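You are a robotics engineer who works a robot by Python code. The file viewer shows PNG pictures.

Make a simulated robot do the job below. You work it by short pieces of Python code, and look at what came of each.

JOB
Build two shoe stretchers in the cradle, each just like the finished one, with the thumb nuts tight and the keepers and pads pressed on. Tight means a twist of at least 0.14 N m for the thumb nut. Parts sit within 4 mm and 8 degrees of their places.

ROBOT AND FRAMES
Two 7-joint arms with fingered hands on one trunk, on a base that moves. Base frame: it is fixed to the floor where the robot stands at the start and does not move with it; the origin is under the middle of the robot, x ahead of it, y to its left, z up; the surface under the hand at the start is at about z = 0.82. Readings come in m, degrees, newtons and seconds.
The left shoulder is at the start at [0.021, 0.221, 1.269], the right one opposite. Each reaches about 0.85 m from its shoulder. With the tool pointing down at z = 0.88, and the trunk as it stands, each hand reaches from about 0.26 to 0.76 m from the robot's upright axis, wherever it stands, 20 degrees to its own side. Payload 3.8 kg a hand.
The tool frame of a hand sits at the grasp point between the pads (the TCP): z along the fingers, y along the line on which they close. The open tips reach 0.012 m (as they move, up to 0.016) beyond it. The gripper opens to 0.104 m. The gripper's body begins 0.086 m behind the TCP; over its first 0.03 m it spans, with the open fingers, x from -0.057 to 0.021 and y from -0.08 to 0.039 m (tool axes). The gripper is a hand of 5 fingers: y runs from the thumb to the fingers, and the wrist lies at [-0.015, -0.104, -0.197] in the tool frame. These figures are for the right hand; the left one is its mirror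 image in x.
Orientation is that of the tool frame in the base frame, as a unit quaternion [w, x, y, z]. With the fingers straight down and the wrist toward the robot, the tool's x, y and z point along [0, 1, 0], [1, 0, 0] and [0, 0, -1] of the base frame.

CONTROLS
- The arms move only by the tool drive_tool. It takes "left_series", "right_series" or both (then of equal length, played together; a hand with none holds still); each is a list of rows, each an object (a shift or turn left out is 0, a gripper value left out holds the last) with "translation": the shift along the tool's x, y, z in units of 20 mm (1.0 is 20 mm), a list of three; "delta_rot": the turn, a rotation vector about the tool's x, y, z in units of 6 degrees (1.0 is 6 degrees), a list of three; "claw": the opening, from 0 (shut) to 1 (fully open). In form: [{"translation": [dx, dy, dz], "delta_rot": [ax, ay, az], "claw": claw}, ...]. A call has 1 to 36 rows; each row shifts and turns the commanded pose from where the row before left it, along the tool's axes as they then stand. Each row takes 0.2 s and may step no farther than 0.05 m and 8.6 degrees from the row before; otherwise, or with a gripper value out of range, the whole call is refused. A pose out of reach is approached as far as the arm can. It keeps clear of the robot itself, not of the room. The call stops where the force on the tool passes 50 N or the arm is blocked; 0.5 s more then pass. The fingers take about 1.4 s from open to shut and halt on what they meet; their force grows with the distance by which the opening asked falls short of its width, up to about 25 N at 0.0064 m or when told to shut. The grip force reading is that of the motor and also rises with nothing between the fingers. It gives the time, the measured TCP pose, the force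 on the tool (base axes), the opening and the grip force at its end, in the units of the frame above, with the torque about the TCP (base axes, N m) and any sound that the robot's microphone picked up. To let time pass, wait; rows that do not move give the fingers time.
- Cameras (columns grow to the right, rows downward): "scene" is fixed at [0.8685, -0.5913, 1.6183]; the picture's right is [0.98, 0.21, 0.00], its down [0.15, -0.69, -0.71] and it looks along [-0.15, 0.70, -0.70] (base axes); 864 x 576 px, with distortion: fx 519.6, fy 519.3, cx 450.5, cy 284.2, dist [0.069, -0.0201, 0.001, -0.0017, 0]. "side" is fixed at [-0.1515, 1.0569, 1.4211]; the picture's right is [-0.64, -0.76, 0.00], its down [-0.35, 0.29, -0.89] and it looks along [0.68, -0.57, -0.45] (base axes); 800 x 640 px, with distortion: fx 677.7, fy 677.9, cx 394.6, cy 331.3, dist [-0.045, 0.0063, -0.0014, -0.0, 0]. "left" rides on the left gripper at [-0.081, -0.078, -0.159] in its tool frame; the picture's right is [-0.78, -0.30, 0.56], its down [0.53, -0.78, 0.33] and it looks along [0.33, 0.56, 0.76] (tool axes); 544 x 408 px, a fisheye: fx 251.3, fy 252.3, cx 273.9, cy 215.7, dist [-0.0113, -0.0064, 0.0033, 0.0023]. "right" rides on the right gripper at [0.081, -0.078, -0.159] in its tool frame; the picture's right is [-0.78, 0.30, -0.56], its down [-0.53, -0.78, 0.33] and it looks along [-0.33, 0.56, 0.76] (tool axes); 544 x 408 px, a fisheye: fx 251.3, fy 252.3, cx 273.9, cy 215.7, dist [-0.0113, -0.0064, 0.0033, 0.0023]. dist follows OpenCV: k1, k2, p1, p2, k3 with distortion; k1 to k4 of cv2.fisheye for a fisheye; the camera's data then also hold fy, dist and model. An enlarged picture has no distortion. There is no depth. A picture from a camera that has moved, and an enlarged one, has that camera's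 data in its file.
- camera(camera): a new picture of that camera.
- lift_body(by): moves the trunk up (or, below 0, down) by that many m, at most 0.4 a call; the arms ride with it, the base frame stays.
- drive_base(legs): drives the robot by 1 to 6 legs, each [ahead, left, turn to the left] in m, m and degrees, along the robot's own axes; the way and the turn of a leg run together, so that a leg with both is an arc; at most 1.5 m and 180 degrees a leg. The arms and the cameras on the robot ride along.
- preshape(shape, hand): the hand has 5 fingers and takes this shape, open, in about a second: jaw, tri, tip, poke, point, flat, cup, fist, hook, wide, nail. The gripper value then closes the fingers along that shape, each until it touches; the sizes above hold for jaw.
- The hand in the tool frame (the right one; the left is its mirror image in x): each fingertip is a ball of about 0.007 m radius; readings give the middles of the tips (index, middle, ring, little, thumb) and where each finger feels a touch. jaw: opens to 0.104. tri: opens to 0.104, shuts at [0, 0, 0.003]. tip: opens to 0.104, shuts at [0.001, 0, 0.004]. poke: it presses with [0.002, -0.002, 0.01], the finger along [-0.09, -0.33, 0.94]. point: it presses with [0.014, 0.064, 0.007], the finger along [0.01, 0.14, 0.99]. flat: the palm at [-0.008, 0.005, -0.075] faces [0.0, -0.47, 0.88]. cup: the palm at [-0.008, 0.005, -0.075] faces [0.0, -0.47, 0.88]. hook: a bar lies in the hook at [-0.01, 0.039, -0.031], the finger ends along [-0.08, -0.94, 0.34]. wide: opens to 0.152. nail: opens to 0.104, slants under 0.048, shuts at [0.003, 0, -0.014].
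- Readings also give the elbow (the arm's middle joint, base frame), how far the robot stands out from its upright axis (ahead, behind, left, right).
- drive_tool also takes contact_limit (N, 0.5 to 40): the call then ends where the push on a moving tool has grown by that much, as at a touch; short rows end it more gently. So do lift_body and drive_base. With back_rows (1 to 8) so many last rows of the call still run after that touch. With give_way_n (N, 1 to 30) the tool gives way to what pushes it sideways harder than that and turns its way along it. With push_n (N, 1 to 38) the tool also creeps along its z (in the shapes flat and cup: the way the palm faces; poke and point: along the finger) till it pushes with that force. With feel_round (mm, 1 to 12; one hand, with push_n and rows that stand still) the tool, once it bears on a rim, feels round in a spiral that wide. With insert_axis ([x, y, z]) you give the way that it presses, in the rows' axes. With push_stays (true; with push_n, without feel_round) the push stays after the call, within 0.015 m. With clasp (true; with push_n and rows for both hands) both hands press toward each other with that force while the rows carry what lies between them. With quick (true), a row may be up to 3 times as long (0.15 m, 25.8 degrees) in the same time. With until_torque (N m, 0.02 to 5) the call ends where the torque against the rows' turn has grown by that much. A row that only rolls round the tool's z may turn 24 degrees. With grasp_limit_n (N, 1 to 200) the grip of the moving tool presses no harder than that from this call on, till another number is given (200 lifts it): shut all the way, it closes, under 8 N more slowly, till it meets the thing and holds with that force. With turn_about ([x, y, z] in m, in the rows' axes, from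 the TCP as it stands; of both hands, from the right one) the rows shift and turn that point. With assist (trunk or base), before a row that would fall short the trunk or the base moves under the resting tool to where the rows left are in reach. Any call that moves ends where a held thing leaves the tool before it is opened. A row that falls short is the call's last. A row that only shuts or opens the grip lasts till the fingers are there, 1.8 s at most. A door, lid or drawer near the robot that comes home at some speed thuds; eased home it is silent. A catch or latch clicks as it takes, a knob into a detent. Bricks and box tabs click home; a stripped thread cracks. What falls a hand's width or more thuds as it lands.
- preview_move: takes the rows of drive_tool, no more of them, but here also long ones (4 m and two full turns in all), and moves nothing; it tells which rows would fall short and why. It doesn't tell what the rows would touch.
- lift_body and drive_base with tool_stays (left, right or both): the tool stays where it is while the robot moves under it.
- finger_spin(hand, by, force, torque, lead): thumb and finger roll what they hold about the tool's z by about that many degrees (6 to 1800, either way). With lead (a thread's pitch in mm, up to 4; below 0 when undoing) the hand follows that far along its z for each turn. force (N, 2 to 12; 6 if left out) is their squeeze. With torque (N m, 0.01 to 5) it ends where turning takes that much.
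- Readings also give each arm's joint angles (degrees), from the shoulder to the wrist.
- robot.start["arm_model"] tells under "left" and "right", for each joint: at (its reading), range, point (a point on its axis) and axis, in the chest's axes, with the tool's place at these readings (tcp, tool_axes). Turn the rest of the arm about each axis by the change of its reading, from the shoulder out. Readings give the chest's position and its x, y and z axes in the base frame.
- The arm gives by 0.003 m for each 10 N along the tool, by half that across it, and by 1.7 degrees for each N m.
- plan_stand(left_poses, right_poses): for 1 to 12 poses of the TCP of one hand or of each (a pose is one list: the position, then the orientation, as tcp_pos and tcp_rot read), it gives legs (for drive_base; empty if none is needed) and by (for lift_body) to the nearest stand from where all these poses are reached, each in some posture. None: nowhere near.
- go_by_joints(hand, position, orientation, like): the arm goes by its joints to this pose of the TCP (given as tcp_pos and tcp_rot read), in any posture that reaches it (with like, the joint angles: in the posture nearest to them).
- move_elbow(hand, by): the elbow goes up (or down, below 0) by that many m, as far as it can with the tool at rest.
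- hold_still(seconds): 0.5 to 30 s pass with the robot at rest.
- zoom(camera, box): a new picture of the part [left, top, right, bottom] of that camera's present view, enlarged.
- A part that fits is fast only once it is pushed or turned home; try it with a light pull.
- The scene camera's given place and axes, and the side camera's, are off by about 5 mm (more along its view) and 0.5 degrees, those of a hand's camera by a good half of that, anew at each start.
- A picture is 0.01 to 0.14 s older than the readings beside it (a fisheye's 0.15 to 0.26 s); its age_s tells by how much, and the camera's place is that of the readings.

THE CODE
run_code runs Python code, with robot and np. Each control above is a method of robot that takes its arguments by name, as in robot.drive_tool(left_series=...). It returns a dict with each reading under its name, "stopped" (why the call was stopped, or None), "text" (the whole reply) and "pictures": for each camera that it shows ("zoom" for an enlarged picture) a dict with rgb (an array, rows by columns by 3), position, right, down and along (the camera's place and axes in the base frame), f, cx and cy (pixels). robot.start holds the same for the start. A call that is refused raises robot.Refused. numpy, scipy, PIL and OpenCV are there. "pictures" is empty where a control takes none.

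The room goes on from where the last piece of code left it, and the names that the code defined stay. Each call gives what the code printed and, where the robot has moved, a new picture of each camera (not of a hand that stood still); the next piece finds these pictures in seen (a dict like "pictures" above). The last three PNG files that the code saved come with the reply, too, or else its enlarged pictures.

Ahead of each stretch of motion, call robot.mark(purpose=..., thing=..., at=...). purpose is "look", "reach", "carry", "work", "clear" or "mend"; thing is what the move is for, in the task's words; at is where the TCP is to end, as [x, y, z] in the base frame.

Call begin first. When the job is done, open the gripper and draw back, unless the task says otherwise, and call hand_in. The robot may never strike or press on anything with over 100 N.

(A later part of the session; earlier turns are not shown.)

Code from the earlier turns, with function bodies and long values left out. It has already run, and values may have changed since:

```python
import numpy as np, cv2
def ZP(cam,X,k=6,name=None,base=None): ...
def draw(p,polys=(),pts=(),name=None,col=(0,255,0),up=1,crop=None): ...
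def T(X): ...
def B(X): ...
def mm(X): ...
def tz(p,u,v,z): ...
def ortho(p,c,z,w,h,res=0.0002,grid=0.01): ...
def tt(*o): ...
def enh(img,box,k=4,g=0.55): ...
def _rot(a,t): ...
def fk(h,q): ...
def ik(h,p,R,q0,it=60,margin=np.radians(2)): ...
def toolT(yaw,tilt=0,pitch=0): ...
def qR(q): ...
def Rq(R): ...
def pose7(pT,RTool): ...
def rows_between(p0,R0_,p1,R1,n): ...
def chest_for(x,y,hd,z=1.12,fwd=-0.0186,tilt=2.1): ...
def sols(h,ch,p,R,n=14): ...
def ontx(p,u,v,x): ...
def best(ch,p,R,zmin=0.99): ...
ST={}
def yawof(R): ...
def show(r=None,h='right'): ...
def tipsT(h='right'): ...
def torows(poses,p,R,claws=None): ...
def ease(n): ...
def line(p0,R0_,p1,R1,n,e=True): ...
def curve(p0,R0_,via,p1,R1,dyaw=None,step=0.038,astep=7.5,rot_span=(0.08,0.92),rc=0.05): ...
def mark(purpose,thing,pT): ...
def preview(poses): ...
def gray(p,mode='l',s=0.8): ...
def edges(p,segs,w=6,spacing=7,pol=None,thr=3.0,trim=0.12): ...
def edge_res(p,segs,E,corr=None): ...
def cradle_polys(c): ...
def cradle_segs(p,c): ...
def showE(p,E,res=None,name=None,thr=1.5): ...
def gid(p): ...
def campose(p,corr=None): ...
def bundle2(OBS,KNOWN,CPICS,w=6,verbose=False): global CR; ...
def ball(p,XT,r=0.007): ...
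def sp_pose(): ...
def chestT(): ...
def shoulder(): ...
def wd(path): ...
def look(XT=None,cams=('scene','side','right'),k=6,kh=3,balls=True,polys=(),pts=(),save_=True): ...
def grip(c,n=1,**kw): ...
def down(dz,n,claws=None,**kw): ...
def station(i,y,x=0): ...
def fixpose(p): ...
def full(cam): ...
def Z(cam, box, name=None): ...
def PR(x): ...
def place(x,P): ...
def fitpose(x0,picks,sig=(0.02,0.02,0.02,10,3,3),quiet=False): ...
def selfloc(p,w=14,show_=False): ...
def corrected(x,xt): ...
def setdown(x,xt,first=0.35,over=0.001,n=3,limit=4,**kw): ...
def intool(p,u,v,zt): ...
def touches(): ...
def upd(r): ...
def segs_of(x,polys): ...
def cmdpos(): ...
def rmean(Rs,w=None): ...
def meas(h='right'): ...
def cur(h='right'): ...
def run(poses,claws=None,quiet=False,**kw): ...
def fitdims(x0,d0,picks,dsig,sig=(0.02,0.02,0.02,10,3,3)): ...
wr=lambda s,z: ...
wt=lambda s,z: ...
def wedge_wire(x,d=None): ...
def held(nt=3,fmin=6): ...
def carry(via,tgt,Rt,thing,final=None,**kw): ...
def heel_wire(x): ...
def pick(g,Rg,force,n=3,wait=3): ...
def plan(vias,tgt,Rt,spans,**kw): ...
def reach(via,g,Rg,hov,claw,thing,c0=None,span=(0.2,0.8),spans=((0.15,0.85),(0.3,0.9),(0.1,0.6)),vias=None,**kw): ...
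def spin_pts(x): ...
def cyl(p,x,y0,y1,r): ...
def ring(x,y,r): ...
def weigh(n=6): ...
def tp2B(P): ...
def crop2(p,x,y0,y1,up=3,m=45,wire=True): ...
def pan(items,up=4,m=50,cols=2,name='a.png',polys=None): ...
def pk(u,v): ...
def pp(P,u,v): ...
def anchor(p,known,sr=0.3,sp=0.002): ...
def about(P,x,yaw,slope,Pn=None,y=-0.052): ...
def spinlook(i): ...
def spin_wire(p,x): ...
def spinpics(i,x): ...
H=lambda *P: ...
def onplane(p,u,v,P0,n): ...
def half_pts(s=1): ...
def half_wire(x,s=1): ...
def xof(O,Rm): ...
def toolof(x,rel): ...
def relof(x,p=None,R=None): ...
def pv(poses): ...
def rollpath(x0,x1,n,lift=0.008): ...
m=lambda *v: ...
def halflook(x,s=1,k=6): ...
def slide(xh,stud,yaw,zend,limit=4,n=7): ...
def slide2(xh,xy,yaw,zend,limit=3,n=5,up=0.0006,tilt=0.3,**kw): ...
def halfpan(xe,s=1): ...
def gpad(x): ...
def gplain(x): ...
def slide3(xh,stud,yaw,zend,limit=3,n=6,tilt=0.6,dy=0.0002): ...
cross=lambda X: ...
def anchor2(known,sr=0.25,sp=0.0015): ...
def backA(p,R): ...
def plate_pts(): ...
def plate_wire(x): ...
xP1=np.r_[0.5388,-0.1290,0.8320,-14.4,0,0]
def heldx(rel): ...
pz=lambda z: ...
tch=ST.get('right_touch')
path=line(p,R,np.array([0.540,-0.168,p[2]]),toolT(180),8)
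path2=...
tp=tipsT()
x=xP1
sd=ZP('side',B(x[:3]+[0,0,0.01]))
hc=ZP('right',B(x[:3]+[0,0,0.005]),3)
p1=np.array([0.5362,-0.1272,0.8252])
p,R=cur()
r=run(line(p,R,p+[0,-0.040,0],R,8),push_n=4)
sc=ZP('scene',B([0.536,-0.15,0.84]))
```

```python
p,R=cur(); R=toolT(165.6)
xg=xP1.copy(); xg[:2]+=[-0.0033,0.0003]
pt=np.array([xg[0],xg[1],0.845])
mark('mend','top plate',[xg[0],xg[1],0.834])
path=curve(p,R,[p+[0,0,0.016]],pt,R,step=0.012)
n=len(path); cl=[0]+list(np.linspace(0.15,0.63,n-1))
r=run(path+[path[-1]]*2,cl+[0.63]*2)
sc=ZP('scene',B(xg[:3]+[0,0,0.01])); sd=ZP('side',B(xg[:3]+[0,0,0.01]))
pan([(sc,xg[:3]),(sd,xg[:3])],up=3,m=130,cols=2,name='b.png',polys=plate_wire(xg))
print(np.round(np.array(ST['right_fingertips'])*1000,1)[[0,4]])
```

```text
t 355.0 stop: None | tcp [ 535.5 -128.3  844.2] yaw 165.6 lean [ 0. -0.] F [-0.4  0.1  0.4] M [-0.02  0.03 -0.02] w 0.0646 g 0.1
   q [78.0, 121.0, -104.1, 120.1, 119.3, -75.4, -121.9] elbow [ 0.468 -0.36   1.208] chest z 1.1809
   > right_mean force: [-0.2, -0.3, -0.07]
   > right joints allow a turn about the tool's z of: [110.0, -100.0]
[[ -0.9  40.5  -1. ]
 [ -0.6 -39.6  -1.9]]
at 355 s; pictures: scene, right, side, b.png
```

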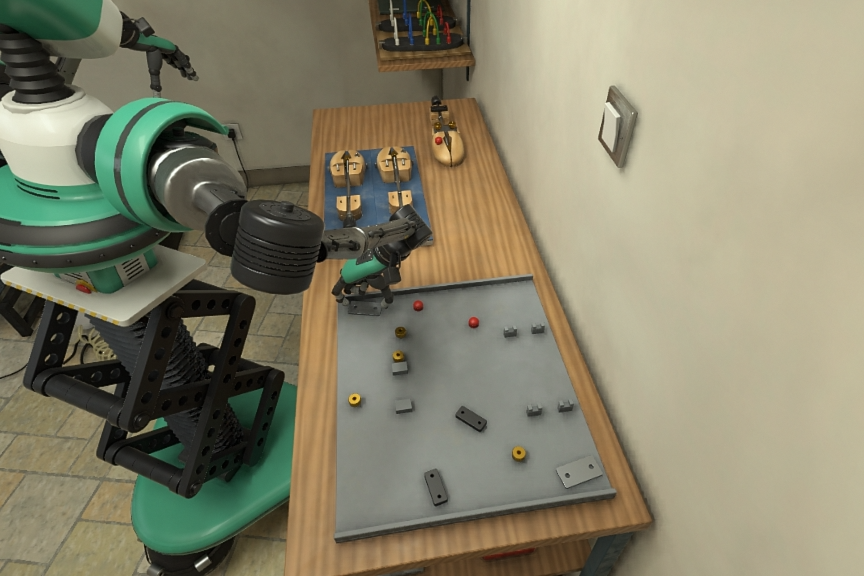

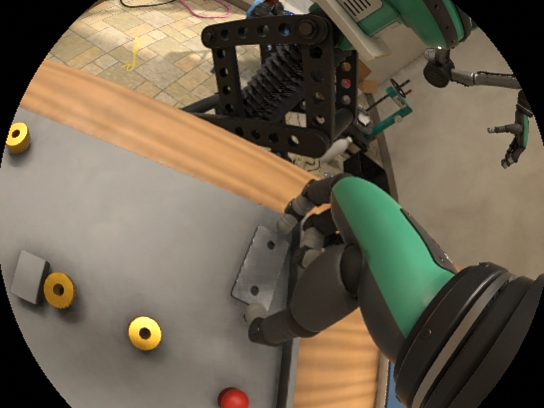

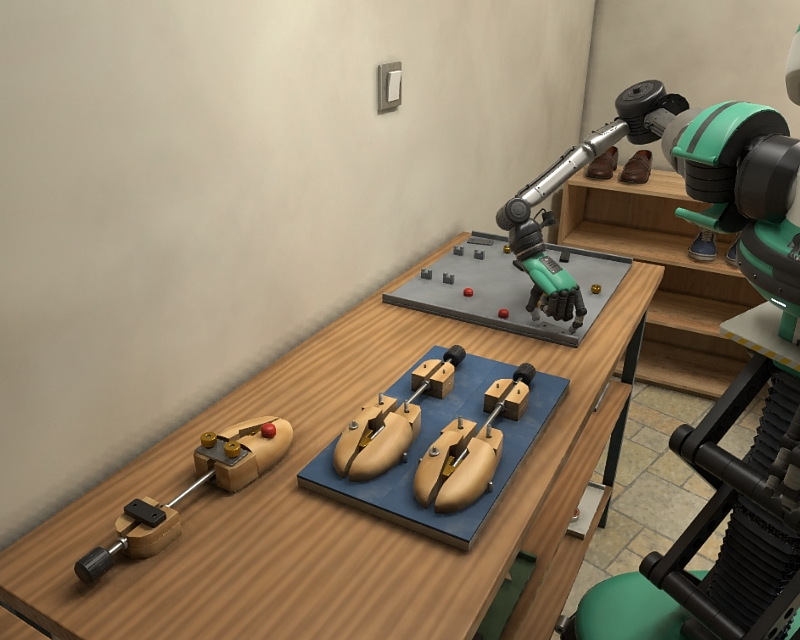

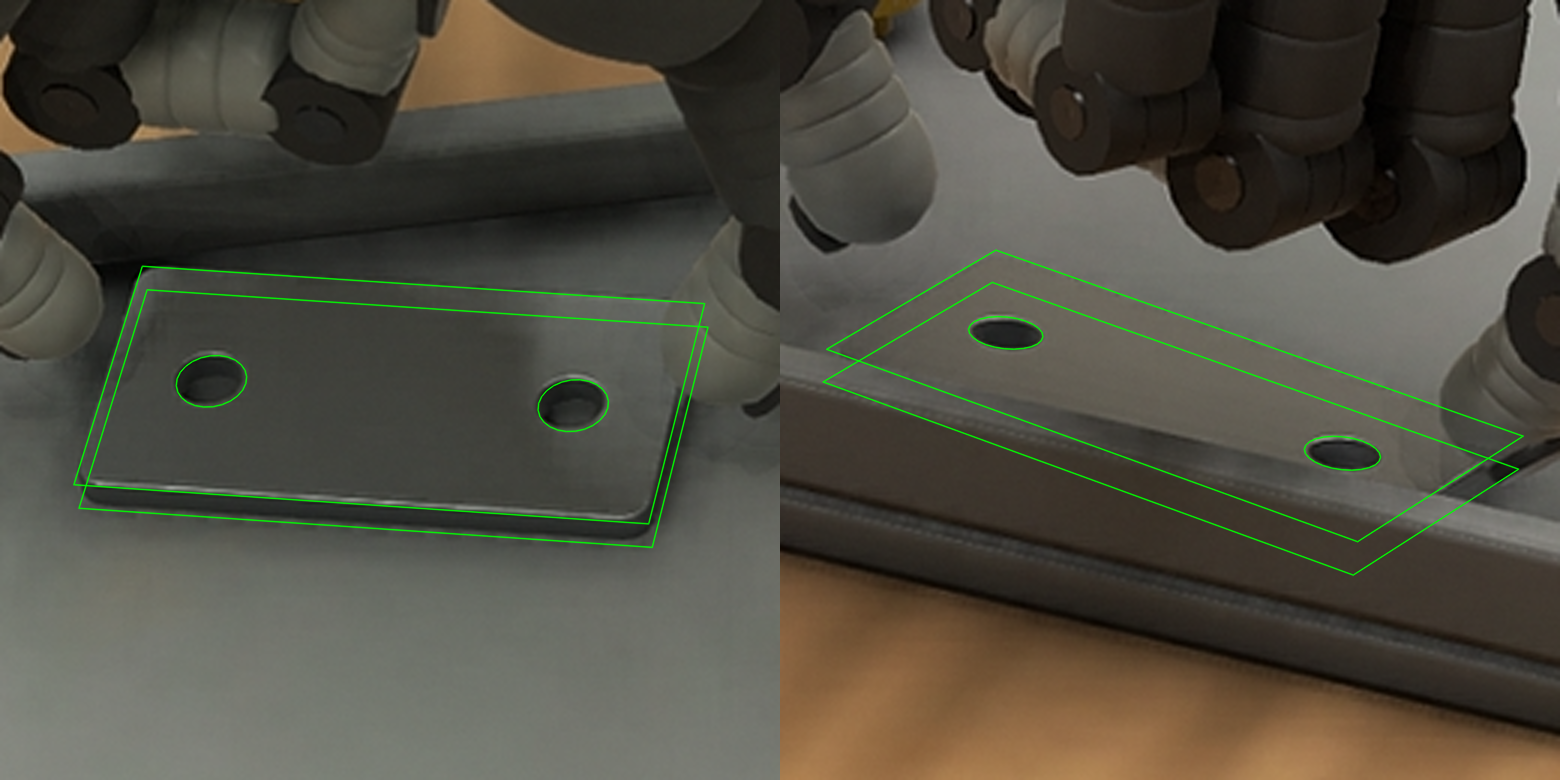

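```python
xP1=xg.copy(); xP1[1]+=0.0003
R=toolT(165.6); c=xP1[:3]-R@np.array([-0.0003,-0.0005,0])
pz=lambda z:np.array([c[0],c[1],z])
r=run([(pz(z),R) for z in (0.840,0.837,0.835,0.834)],[0.63]*4,contact_limit=2)
p,R=cur()
r=run([(p,R)]*4,[0.59,0.57,0.56,0.56],push_n=3,grasp_limit_n=5)
tch=ST.get('right_touch'); print(tch)
print(np.round(np.array(ST['right_fingertips'])*1000,1)[[0,4]])
if 'right_touch' in r and tch[0] is not None and tch[4] is not None:
    p,R=cur(); relP=relof(xP1)
    mark('work','top plate',[0.538,-0.168,p[2]])
    r=run(line(p,R,np.array([0.538,-0.168,p[2]]),toolT(172),8),push_n=2)
    print(np.round(np.array(ST['right_fingertips'])*1000,1)[[0,4]])
    x=heldx(relP)
else: x=xP1
sc=ZP('scene',B(x[:3]+[0,0,0.01])); sd=ZP('side',B(x[:3]+[0,0,0.01]))
pan([(sc,x[:3]),(sd,x[:3])],up=3,m=130,cols=2,name='b.png',polys=plate_wire(x))
```

```text
t 356.2 stop: stopped in row 4 (right hand): the force on the tool changed by as much as was asked; the commanded pose now lies on the row's line, as far along as the tool got | tcp [ 536.7 -130.1  836.8] yaw 165.6 lean [ 0. -0.] F [ 0.5 -0.2  1. ] M [-0.02 -0.02 -0.01] w 0.0653 g 0.1
   q [77.7, 120.2, -105.0, 119.4, 119.0, -74.3, -122.4] elbow [ 0.469 -0.363  1.207] chest z 1.1809
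   > right_touch: [-, -, -, -, [-0.0043, -0.0414, 0.0079]]
   > right joints allow a turn about the tool's z of: [110.0, -100.0]
   > stopped in row 4 (right hand): the force on the tool changed by as much as was asked; the commanded pose now lies on the row's line, as far along as the tool got
t 357.9 stop: None | tcp [ 534.8 -128.8  836. ] yaw 165.6 lean [ 0. -0.] F [ 1.  -0.6  0.2] M [0.03 0.04 0.05] w 0.0611 g 4.7
   q [77.7, 120.1, -105.2, 119.4, 119.0, -74.2, -122.5] elbow [ 0.471 -0.36   1.21 ] chest z 1.1809
   > right_mean force: [-0.8, -0.19, 2.04]
   > right_touch: [[-0.0031, 0.0332, 0.0023], -, -, -, [-0.0022, -0.0326, 0.0042]]
   > right joints allow a turn about the tool's z of: [110.0, -100.0]
[[-0.0031, 0.0332, 0.0023], None, None, None, [-0.0022, -0.0326, 0.0042]]
[[  0.3  34.   -4.1]
 [  0.5 -33.9  -4.4]]
t 359.8 stop: None | tcp [ 538.8 -168.3  834.2] yaw 172.0 lean [-0. -0.] F [0.1 1.  3.8] M [-0.01  0.01 -0.02] w 0.0606 g 5.3
   q [76.1, 122.8, -105.5, 117.6, 117.3, -78.3, -132.0] elbow [ 0.46  -0.369  1.214] chest z 1.181
   > right_touch: [[-0.0032, 0.0331, 0.0034], -, -, -, [-0.0018, -0.0331, 0.0033]]
   > right joints allow a turn about the tool's z of: [100.0, -80.0]
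[[  0.3  34.   -4.1]
 [  0.4 -34.7  -5.1]]
at 360 s; pictures: scene, right, side, b.png
```

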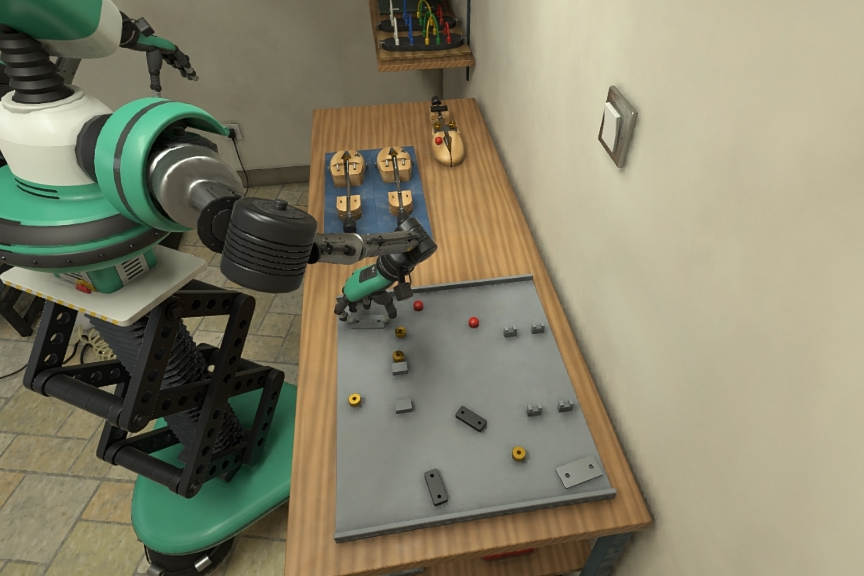

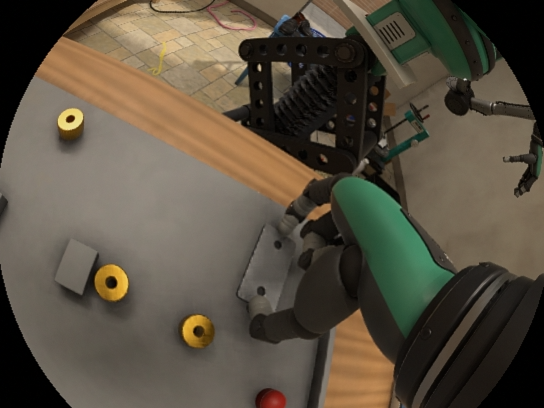

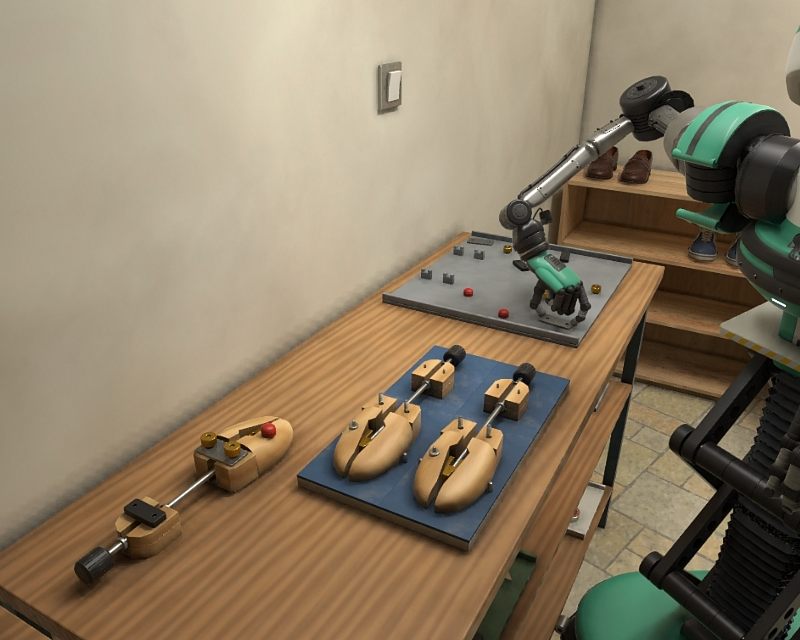

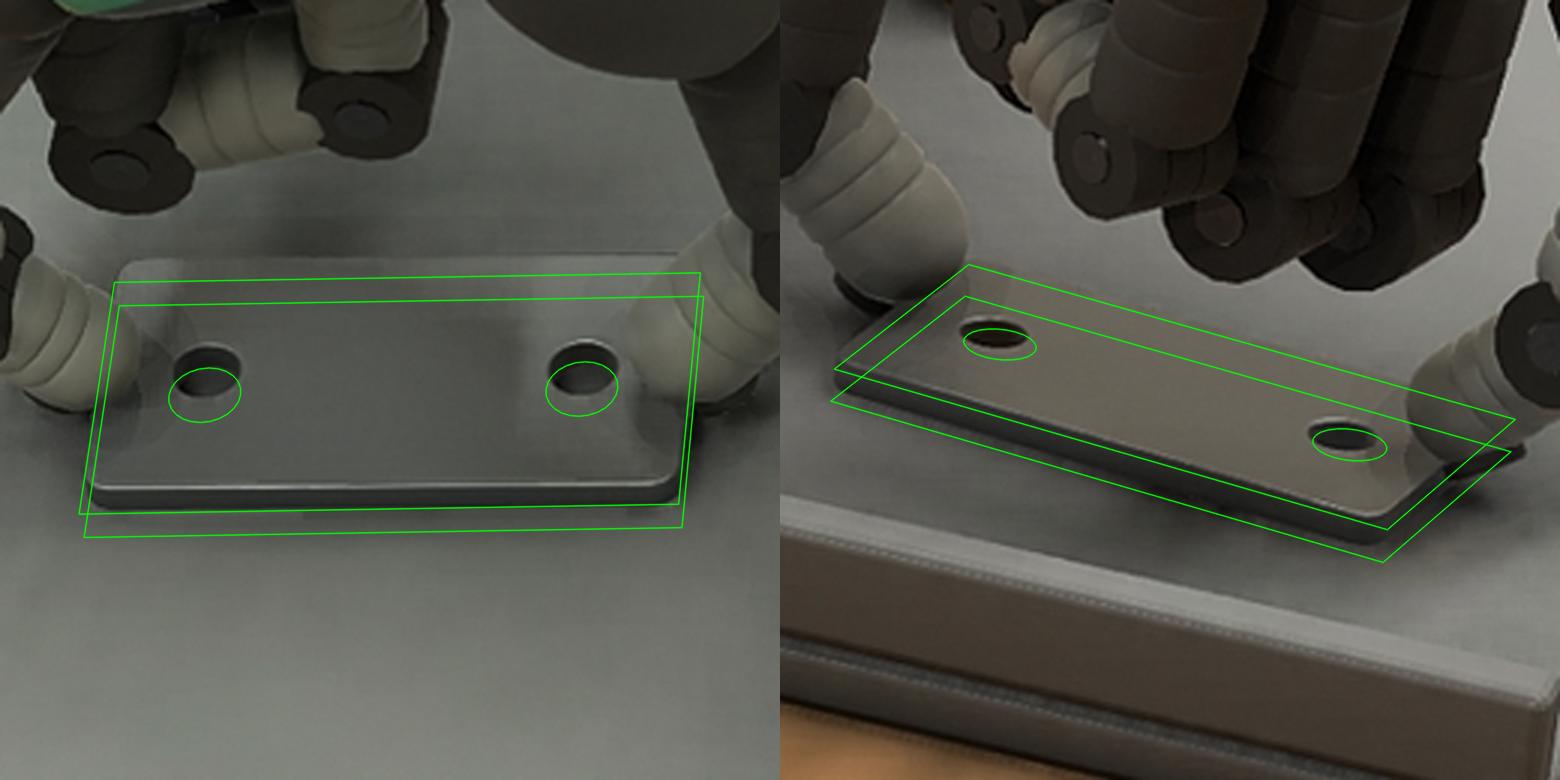

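```python
xP1=fitpose(np.r_[0.5395,-0.1665,0.832,-8,0,0],[pp([-0.021,0,0],207,368),pp([0.021,0,0],585,364),pp([-0.021,0,0],1343,435),pp([0.021,0,0],995,333)],sig=(0.02,0.02,0.0002,10,0.05,0.05))
p,R=cur(); R1=toolT(xP1[3]+90)
NPc=np.array([0.003,-0.0005,0])
c=xP1[:3]-R1@NPc; pz=lambda z:np.array([c[0],c[1],z])
mark('reach','top plate',pz(0.8215))
path=[(p,R),(p+[0,0,0.004],R)]+line(p+[0,0,0.004],R,pz(0.848),toolT(150),2,e=False)+line(pz(0.848),toolT(150),pz(0.840),R1,5)+[(pz(0.833),R1)]*2
cl=[0.63,0.63,0.63,0.58,0.5,0.44,0.41,0.41,0.41,0.41,0.41]
print(pv(path))
r=run(path,cl)
print(np.round(np.array(ST['right_fingertips'])*1000,1)[[0,4]]); print(mm(tipsT()[[0,4]]))
x=xP1; sc=ZP('scene',B(x[:3]+[0,0,0.01])); sd=ZP('side',B(x[:3]+[0,0,0.01])); hc=ZP('right',B(x[:3]+[0,0,0.005]),3)
pan([(sc,x[:3]),(sd,x[:3]),(hc,x[:3])],up=2,m=190,cols=2,name='b.png',polys=plate_wire(x))
```

```text
pose [ 539.9 -165.9  832.1] [-8.52 -0.   -0.  ] res [-0.3  0.3 -0.8  0.4 -0.5  0.1 -0.8  0.2]
preview(12): every row is in reach
True
Traceback (most recent call last):
  File "code186", line 9, in <module>
    r=run(path,cl)
Refused: row 3 steps farther than a row can; nothing moved
at 360 s; pictures: scene, side
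```

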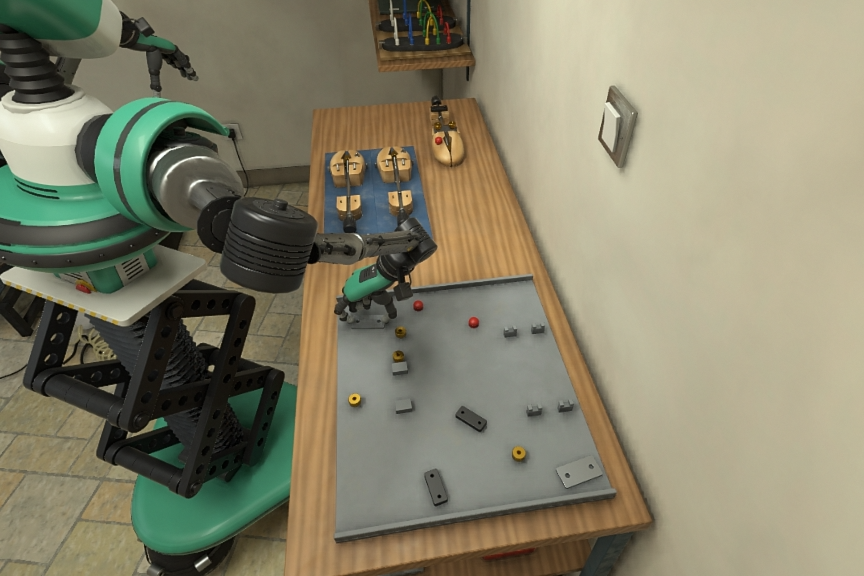

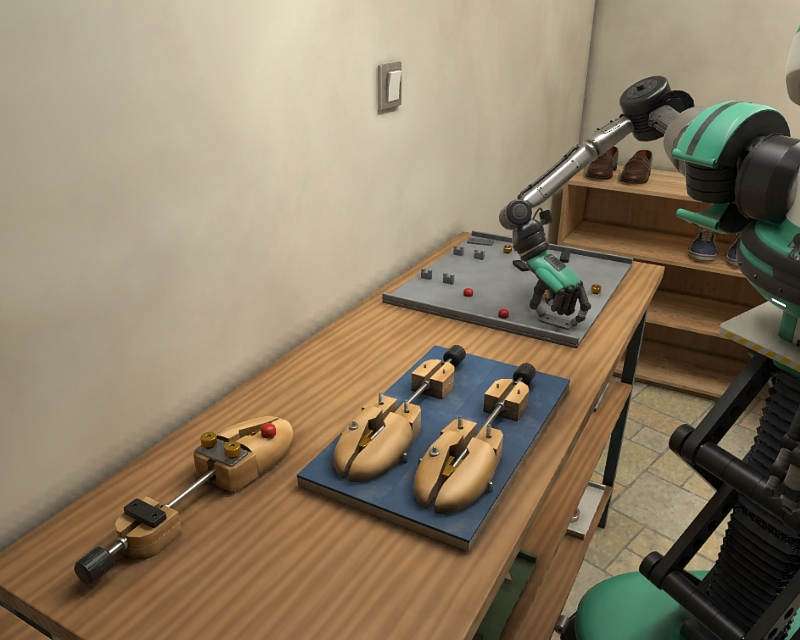

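```python
p,R=cur()
path=[(p,R),(p+[0,0,0.005],R)]
N=12; y0=yawof(R)%360; y1=xP1[3]+90
zs=[0.844,0.847,0.848,0.848,0.847,0.846,0.844,0.842,0.839,0.836,0.834,0.833]
for i,t in enumerate(np.linspace(0,1,N+1)[1:]):
    q=p+(pz(0)-p)*t; q[2]=zs[i]; path.append((q,toolT(y0+(y1-y0)*t)))
path+=[path[-1]]*2
cl=[0.63,0.63,0.63,0.6,0.55,0.5,0.45]+[0.41]*(len(path)-7)
r=run(path,cl)
print(np.round(np.array(ST['right_fingertips'])*1000,1)[[0,4]]); print(mm(tipsT()[[0,4]]))
x=xP1; sc=ZP('scene',B(x[:3]+[0,0,0.01])); sd=ZP('side',B(x[:3]+[0,0,0.01])); hc=ZP('right',B(x[:3]+[0,0,0.005]),3)
pan([(sc,x[:3]),(sd,x[:3]),(hc,x[:3])],up=2,m=190,cols=2,name='b.png',polys=plate_wire(x))
```

```text
t 363.8 stop: None | tcp [ 542.7 -165.2  833. ] yaw 81.5 lean [ 0. -0.] F [ 0.5 -0.3  0.6] M [-0.01  0.03  0.  ] w 0.0418 g 0.0
   q [70.2, 146.7, -116.4, 130.3, 138.6, -27.6, -89.9] elbow [ 0.348 -0.397  1.266] chest z 1.1809
   > right_mean force: [0.27, 0.09, 0.22]
   > right joints allow a turn about the tool's z of: [10.0, -180.0]
[[  0.5  27.7 -14.1]
 [  0.6 -28.7 -15.1]]
[[ 546.3 -137.8  847.1]
 [ 537.9 -193.5  848.1]]
at 364 s; pictures: scene, right, side, b.png
```

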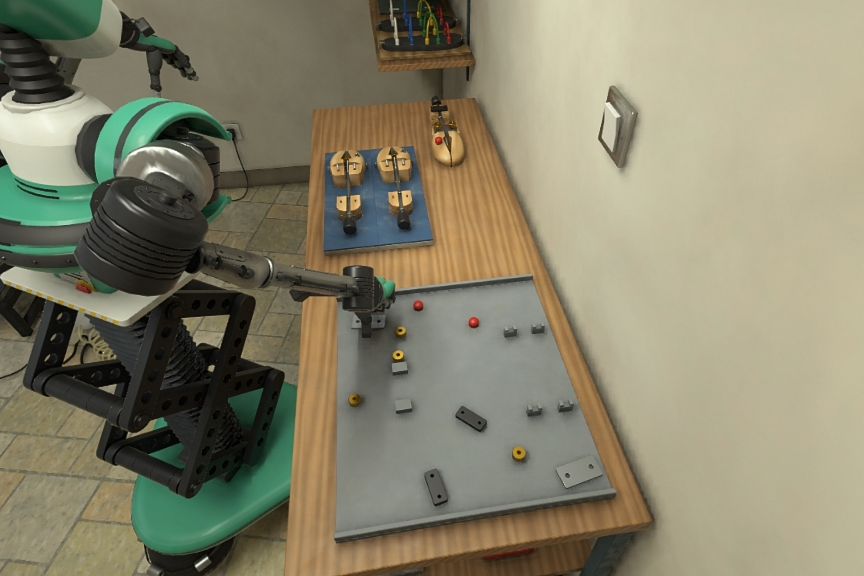

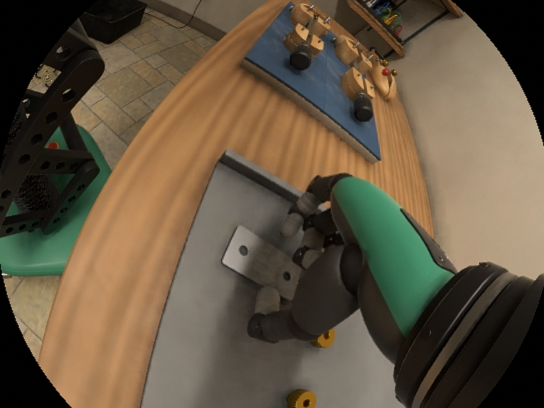

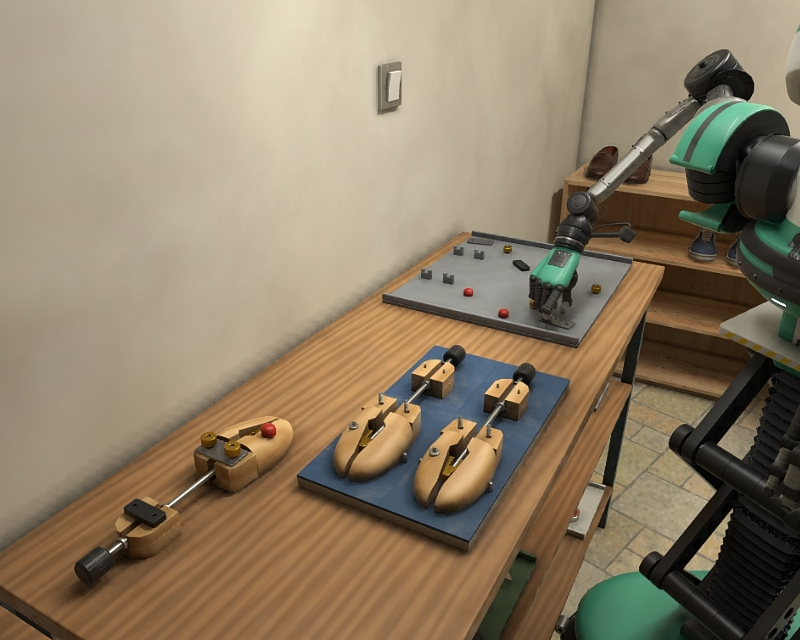

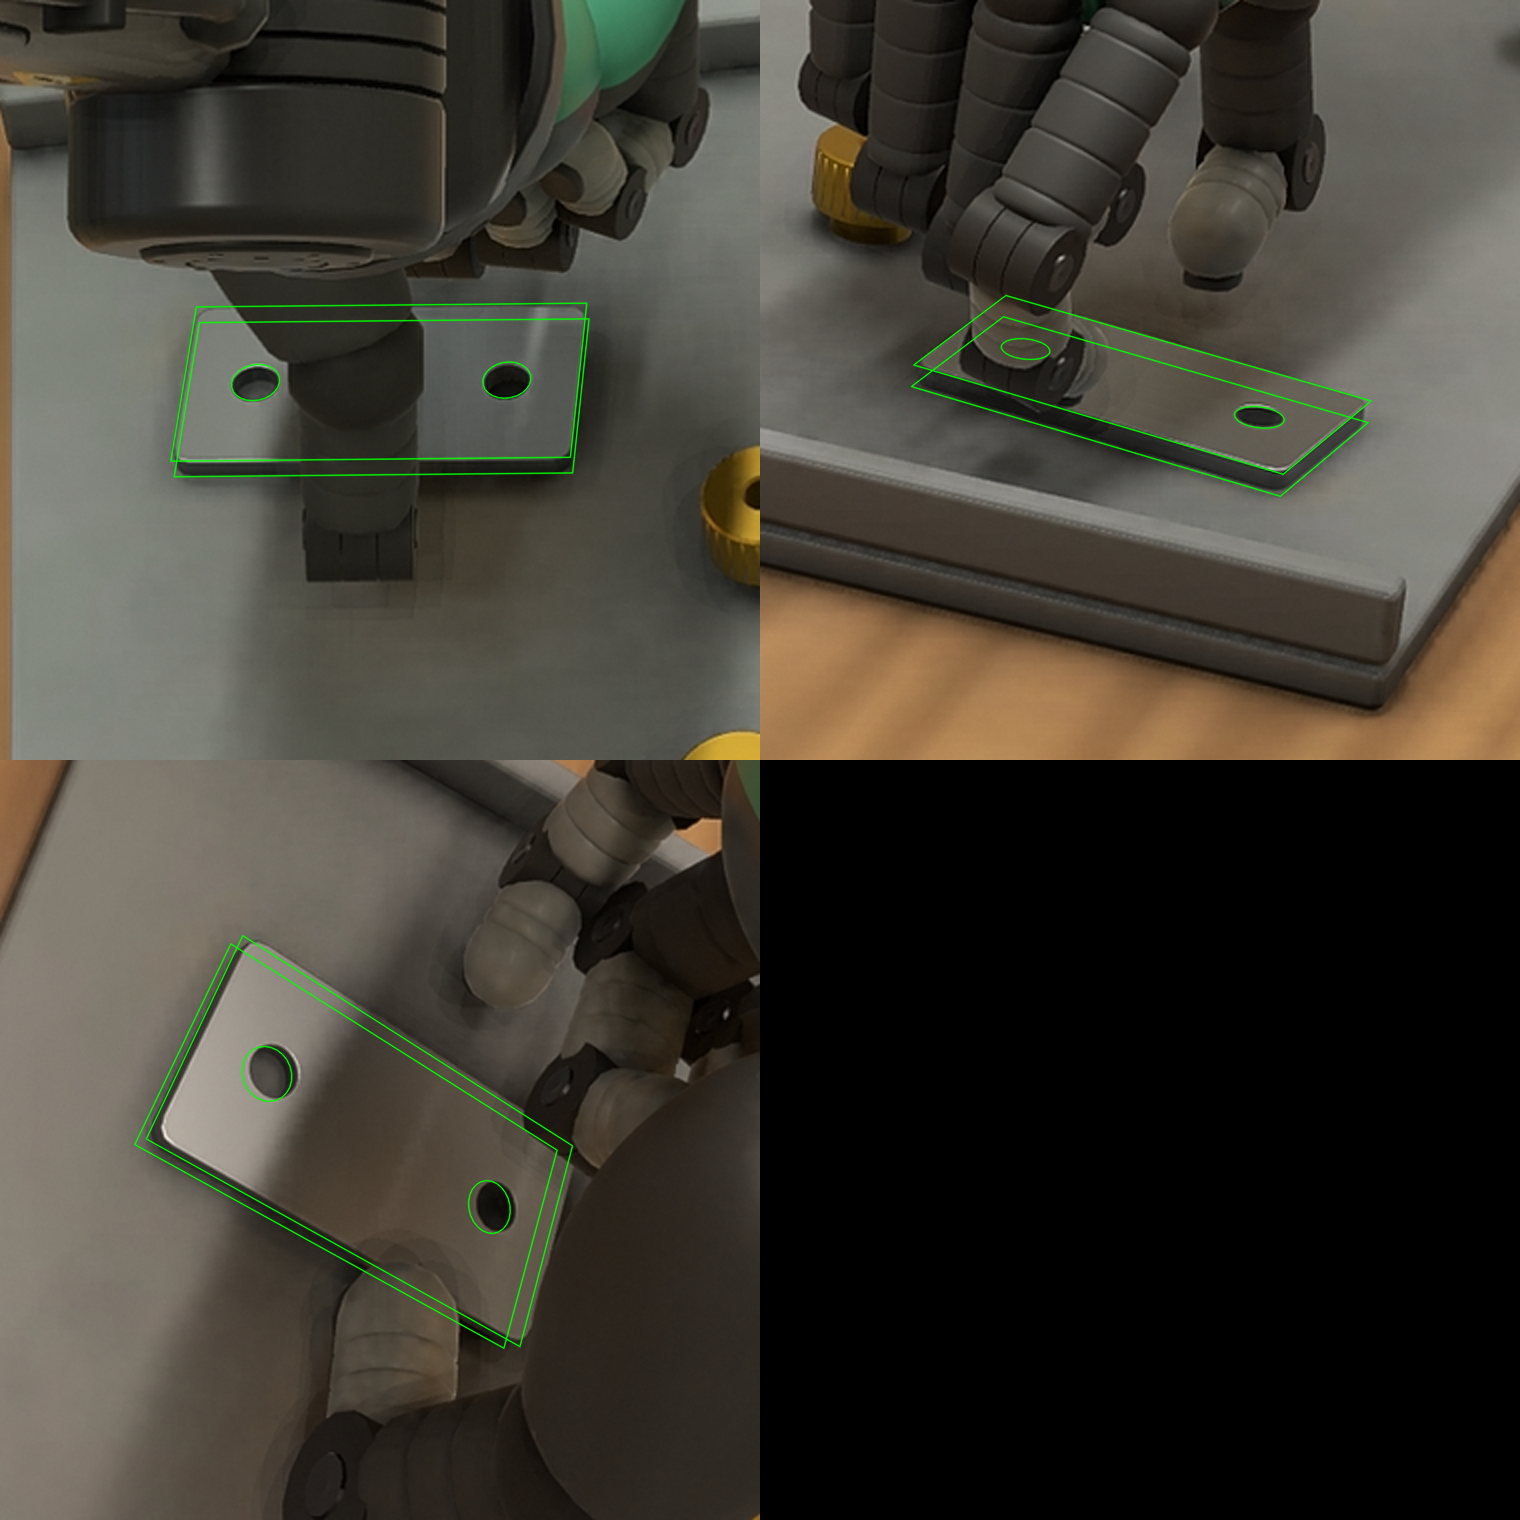

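```python
R=R1; c=xP1[:3]-R1@np.array([0.0016,-0.0006,0]); pz=lambda z:np.array([c[0],c[1],z])
r=run([(pz(z),R) for z in (0.828,0.8245,0.822,0.8205)],[0.41]*4,contact_limit=2.5)
p,R=cur()
r=run([(p,R)]*2,[0.41]*2,push_n=3,quiet=True); show(r)
p,R=cur()
r=run([(p,R)]*3,[0,0,0],push_n=3,grasp_limit_n=5)
print(np.round(np.array(ST['right_fingertips'])*1000,1)[[0,4]]); print(mm(tipsT()[[0,4]]))
x=xP1; sc=ZP('scene',B(x[:3]+[0,0,0.01])); sd=ZP('side',B(x[:3]+[0,0,0.01])); hc=ZP('right',B(x[:3]+[0,0,0.005]),4)
pan([(sc,x[:3]),(sd,x[:3]),(hc,x[:3])],up=2,m=190,cols=2,name='b.png',polys=plate_wire(x))
```

```text
t 365.4 stop: stopped in row 4 (right hand): the force on the tool changed by as much as was asked; the commanded pose now lies on the row's line, as far along as the tool got | tcp [ 542.1 -165.3  822. ] yaw 81.5 lean [ 0. -0.] F [0.5 0.2 1.7] M [ 0.04  0.02 -0.02] w 0.0418 g 0.0
   q [71.6, 145.4, -118.8, 129.2, 138.0, -26.6, -90.7] elbow [ 0.355 -0.397  1.259] chest z 1.1809
   > right_touch: [[0.0054, 0.0253, -0.0052], -, -, -, -]
   > right joints allow a turn about the tool's z of: [20.0, -180.0]
   > stopped in row 4 (right hand): the force on the tool changed by as much as was asked; the commanded pose now lies on the row's line, as far along as the tool got
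t 366.0 stop: None | tcp [ 542.1 -165.3  822. ] yaw 81.5 lean [-0. -0.] F [-0.8 -1.4  2.3] M [ 0.04  0.   -0.01] w 0.0418 g 0.1
   q [71.7, 145.4, -118.8, 129.1, 138.0, -26.6, -90.7] elbow [ 0.355 -0.397  1.259] chest z 1.1809
   > right_mean force: [0.47, -0.57, 1.94]
   > right_touch: [[0.005, 0.0253, -0.0063], -, -, -, -]
   > right joints allow a turn about the tool's z of: [40.0, -180.0]
t 367.7 stop: None | tcp [ 541.  -166.3  821.2] yaw 81.5 lean [-0. -0.] F [ 0.3 -1.2  2.3] M [ 0.04 -0.01 -0.05] w 0.0286 g 5.5
   q [71.6, 145.4, -118.8, 129.1, 137.9, -26.6, -90.7] elbow [ 0.354 -0.4    1.262] chest z 1.1809
   > right_mean force: [0.41, -0.33, 2.87]
   > right_touch: [[0.001, 0.0153, -0.0089], -, -, -, [0.0001, -0.018, -0.0099]]
   > right joints allow a turn about the tool's z of: [50.0, -180.0]
[[  1.5  21.  -13.7]
 [  2.4 -22.7 -15.3]]
[[ 542.6 -145.3  834.9]
 [ 535.2 -188.4  836.5]]
at 368 s; pictures: scene, right, side, b.png
```

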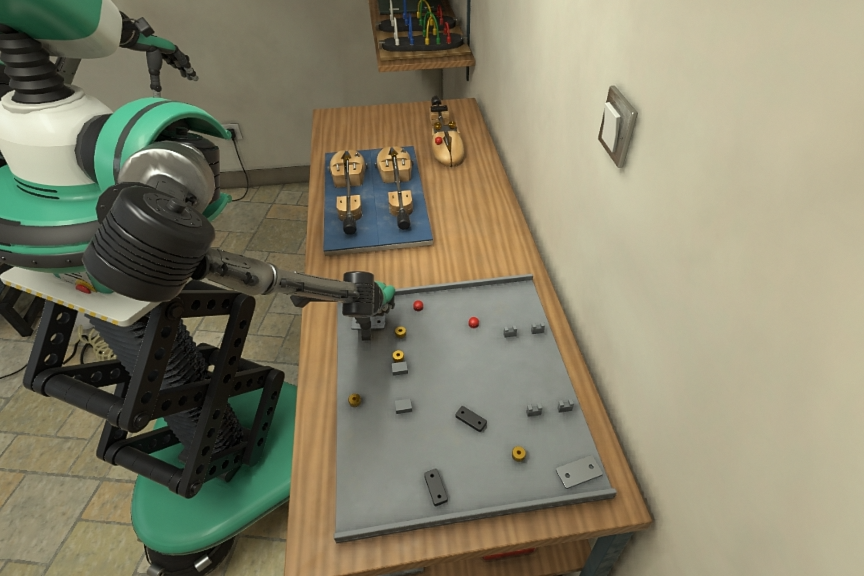

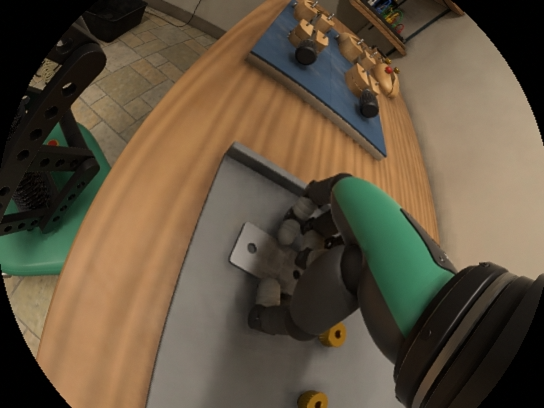

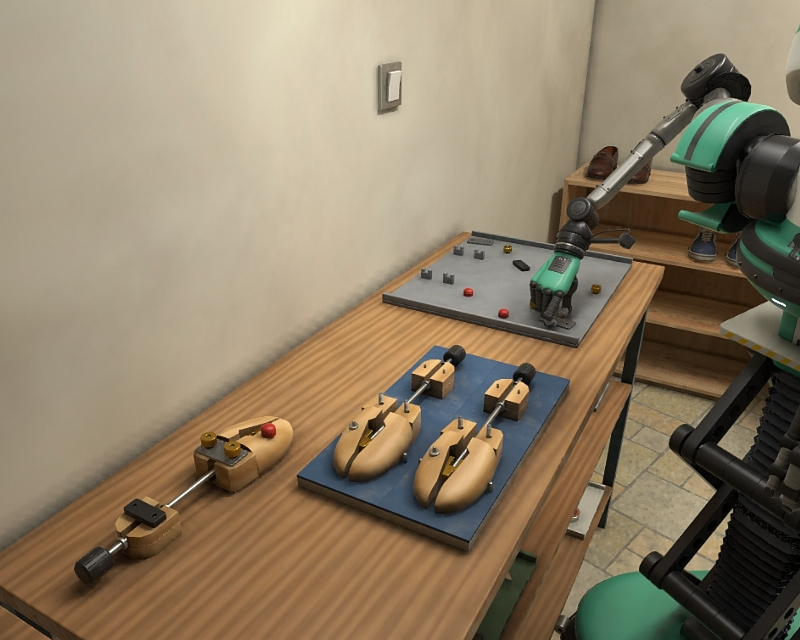

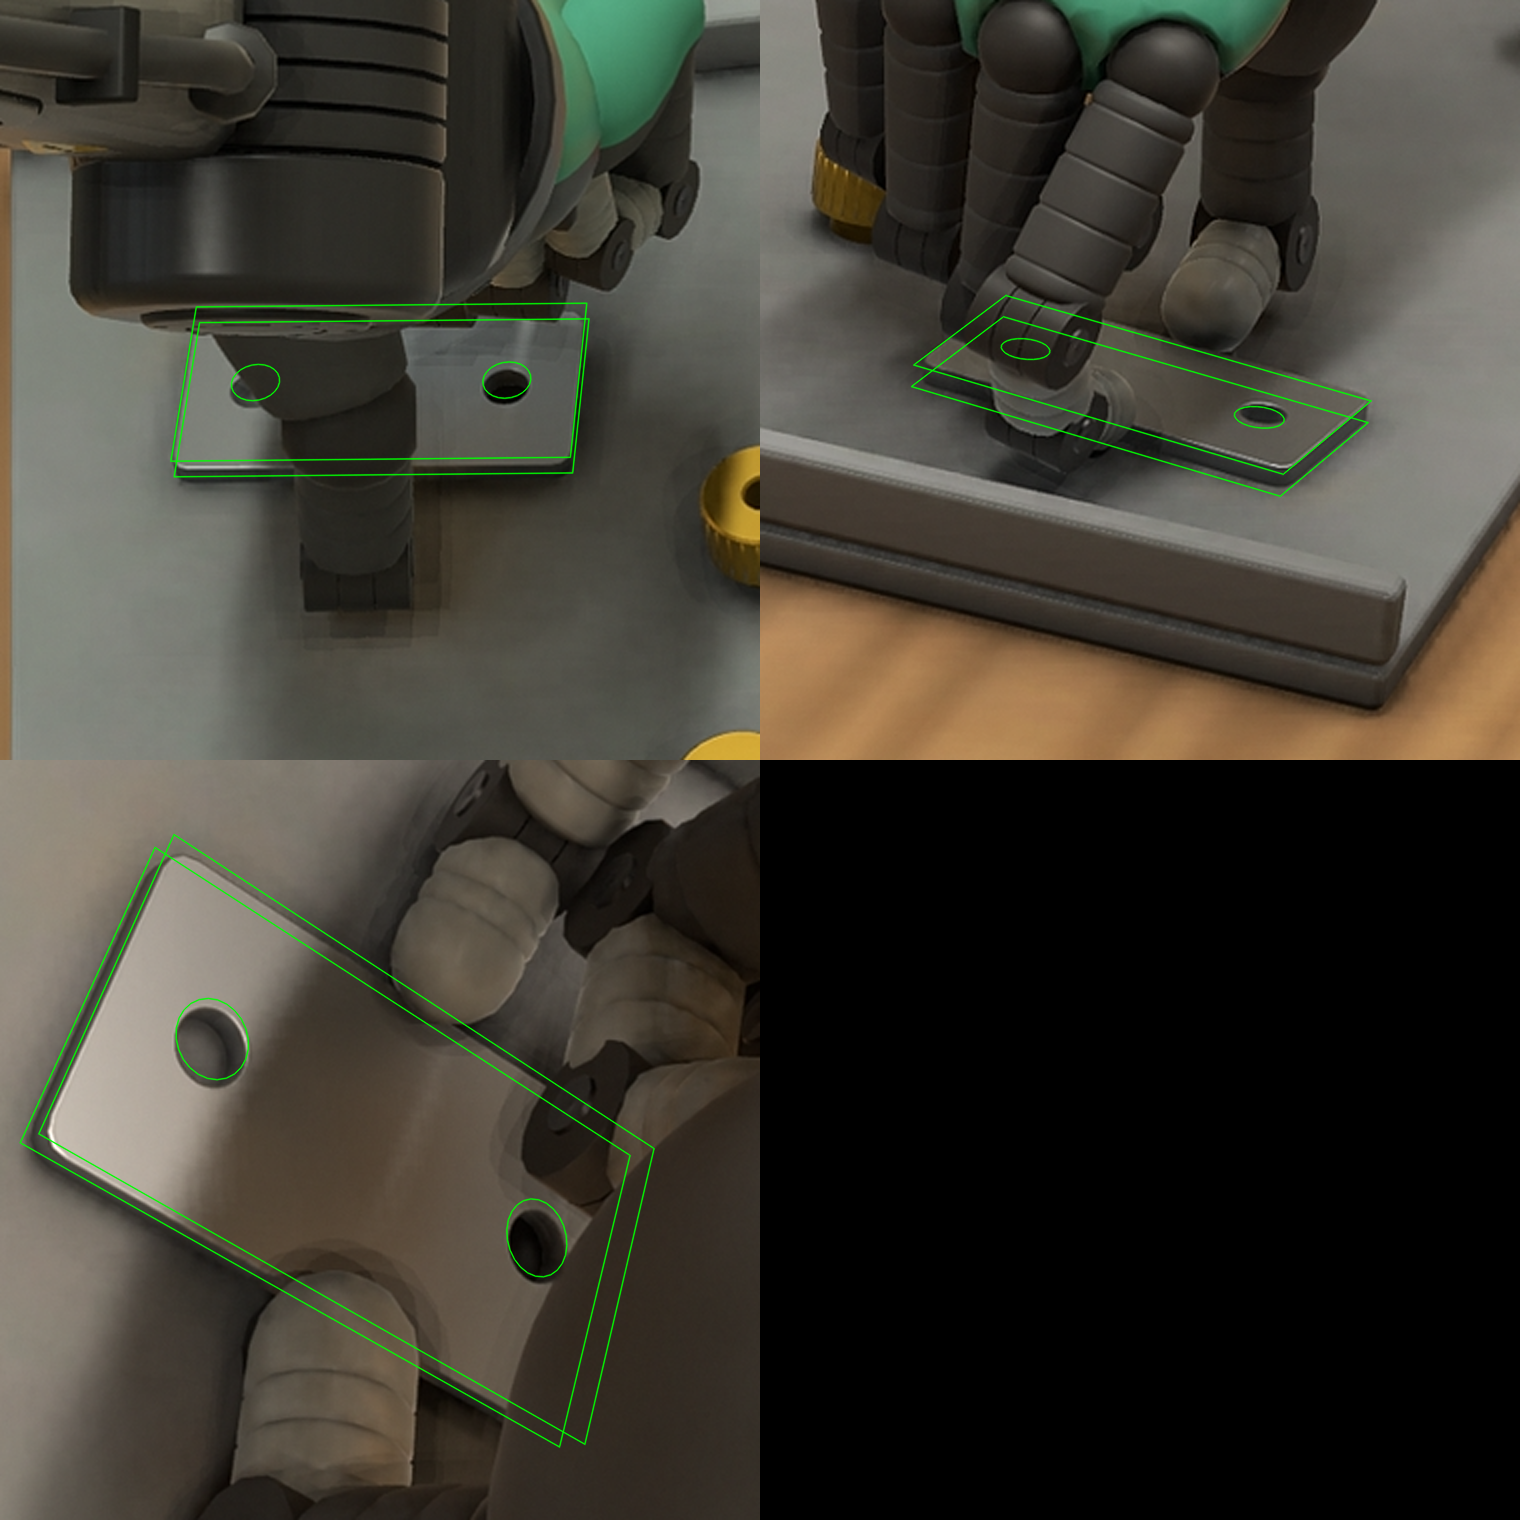

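```python
xP1[1]-=0.001
p,R=cur(); relP=relof(xP1)
mark('carry','top plate',[0.640,0.3225,0.878])
r=run([(p+[0,0,0.004],R),(p+[0,0,0.010],R),(p+[0,0,0.012],R),(p+[0,0,0.012],R),(p+[0,0,0.012],R)])
print(np.round(np.array(ST['right_fingertips'])*1000,1)[[0,4]])
x=heldx(relP); sc=ZP('scene',B(x[:3]+[0,0,0.01])); sd=ZP('side',B(x[:3]+[0,0,0.01])); hc=ZP('right',B(x[:3]+[0,0,0.005]),4)
pan([(sc,x[:3]),(sd,x[:3]),(hc,x[:3])],up=2,m=190,cols=2,name='b.png',polys=plate_wire(x))
```

```text
t 368.9 stop: None | tcp [ 541.1 -166.3  832.6] yaw 81.5 lean [ 0. -0.] F [-0.2 -0.  -0.3] M [ 0.03 -0.04 -0.02] w 0.0279 g 4.9
   q [70.6, 146.8, -116.8, 130.3, 138.1, -27.7, -89.7] elbow [ 0.349 -0.398  1.265] chest z 1.1809
   > right_mean force: [0.05, -0.67, -0.88]
   > right_touch: [[-0.002, 0.0159, -0.0082], -, -, -, [-0.0013, -0.0181, -0.0074]]
   > right joints allow a turn about the tool's z of: [10.0, -180.0]
[[  3.   20.9 -14.2]
 [  2.4 -22.7 -15.3]]
at 369 s; pictures: scene, right, side, b.png
```

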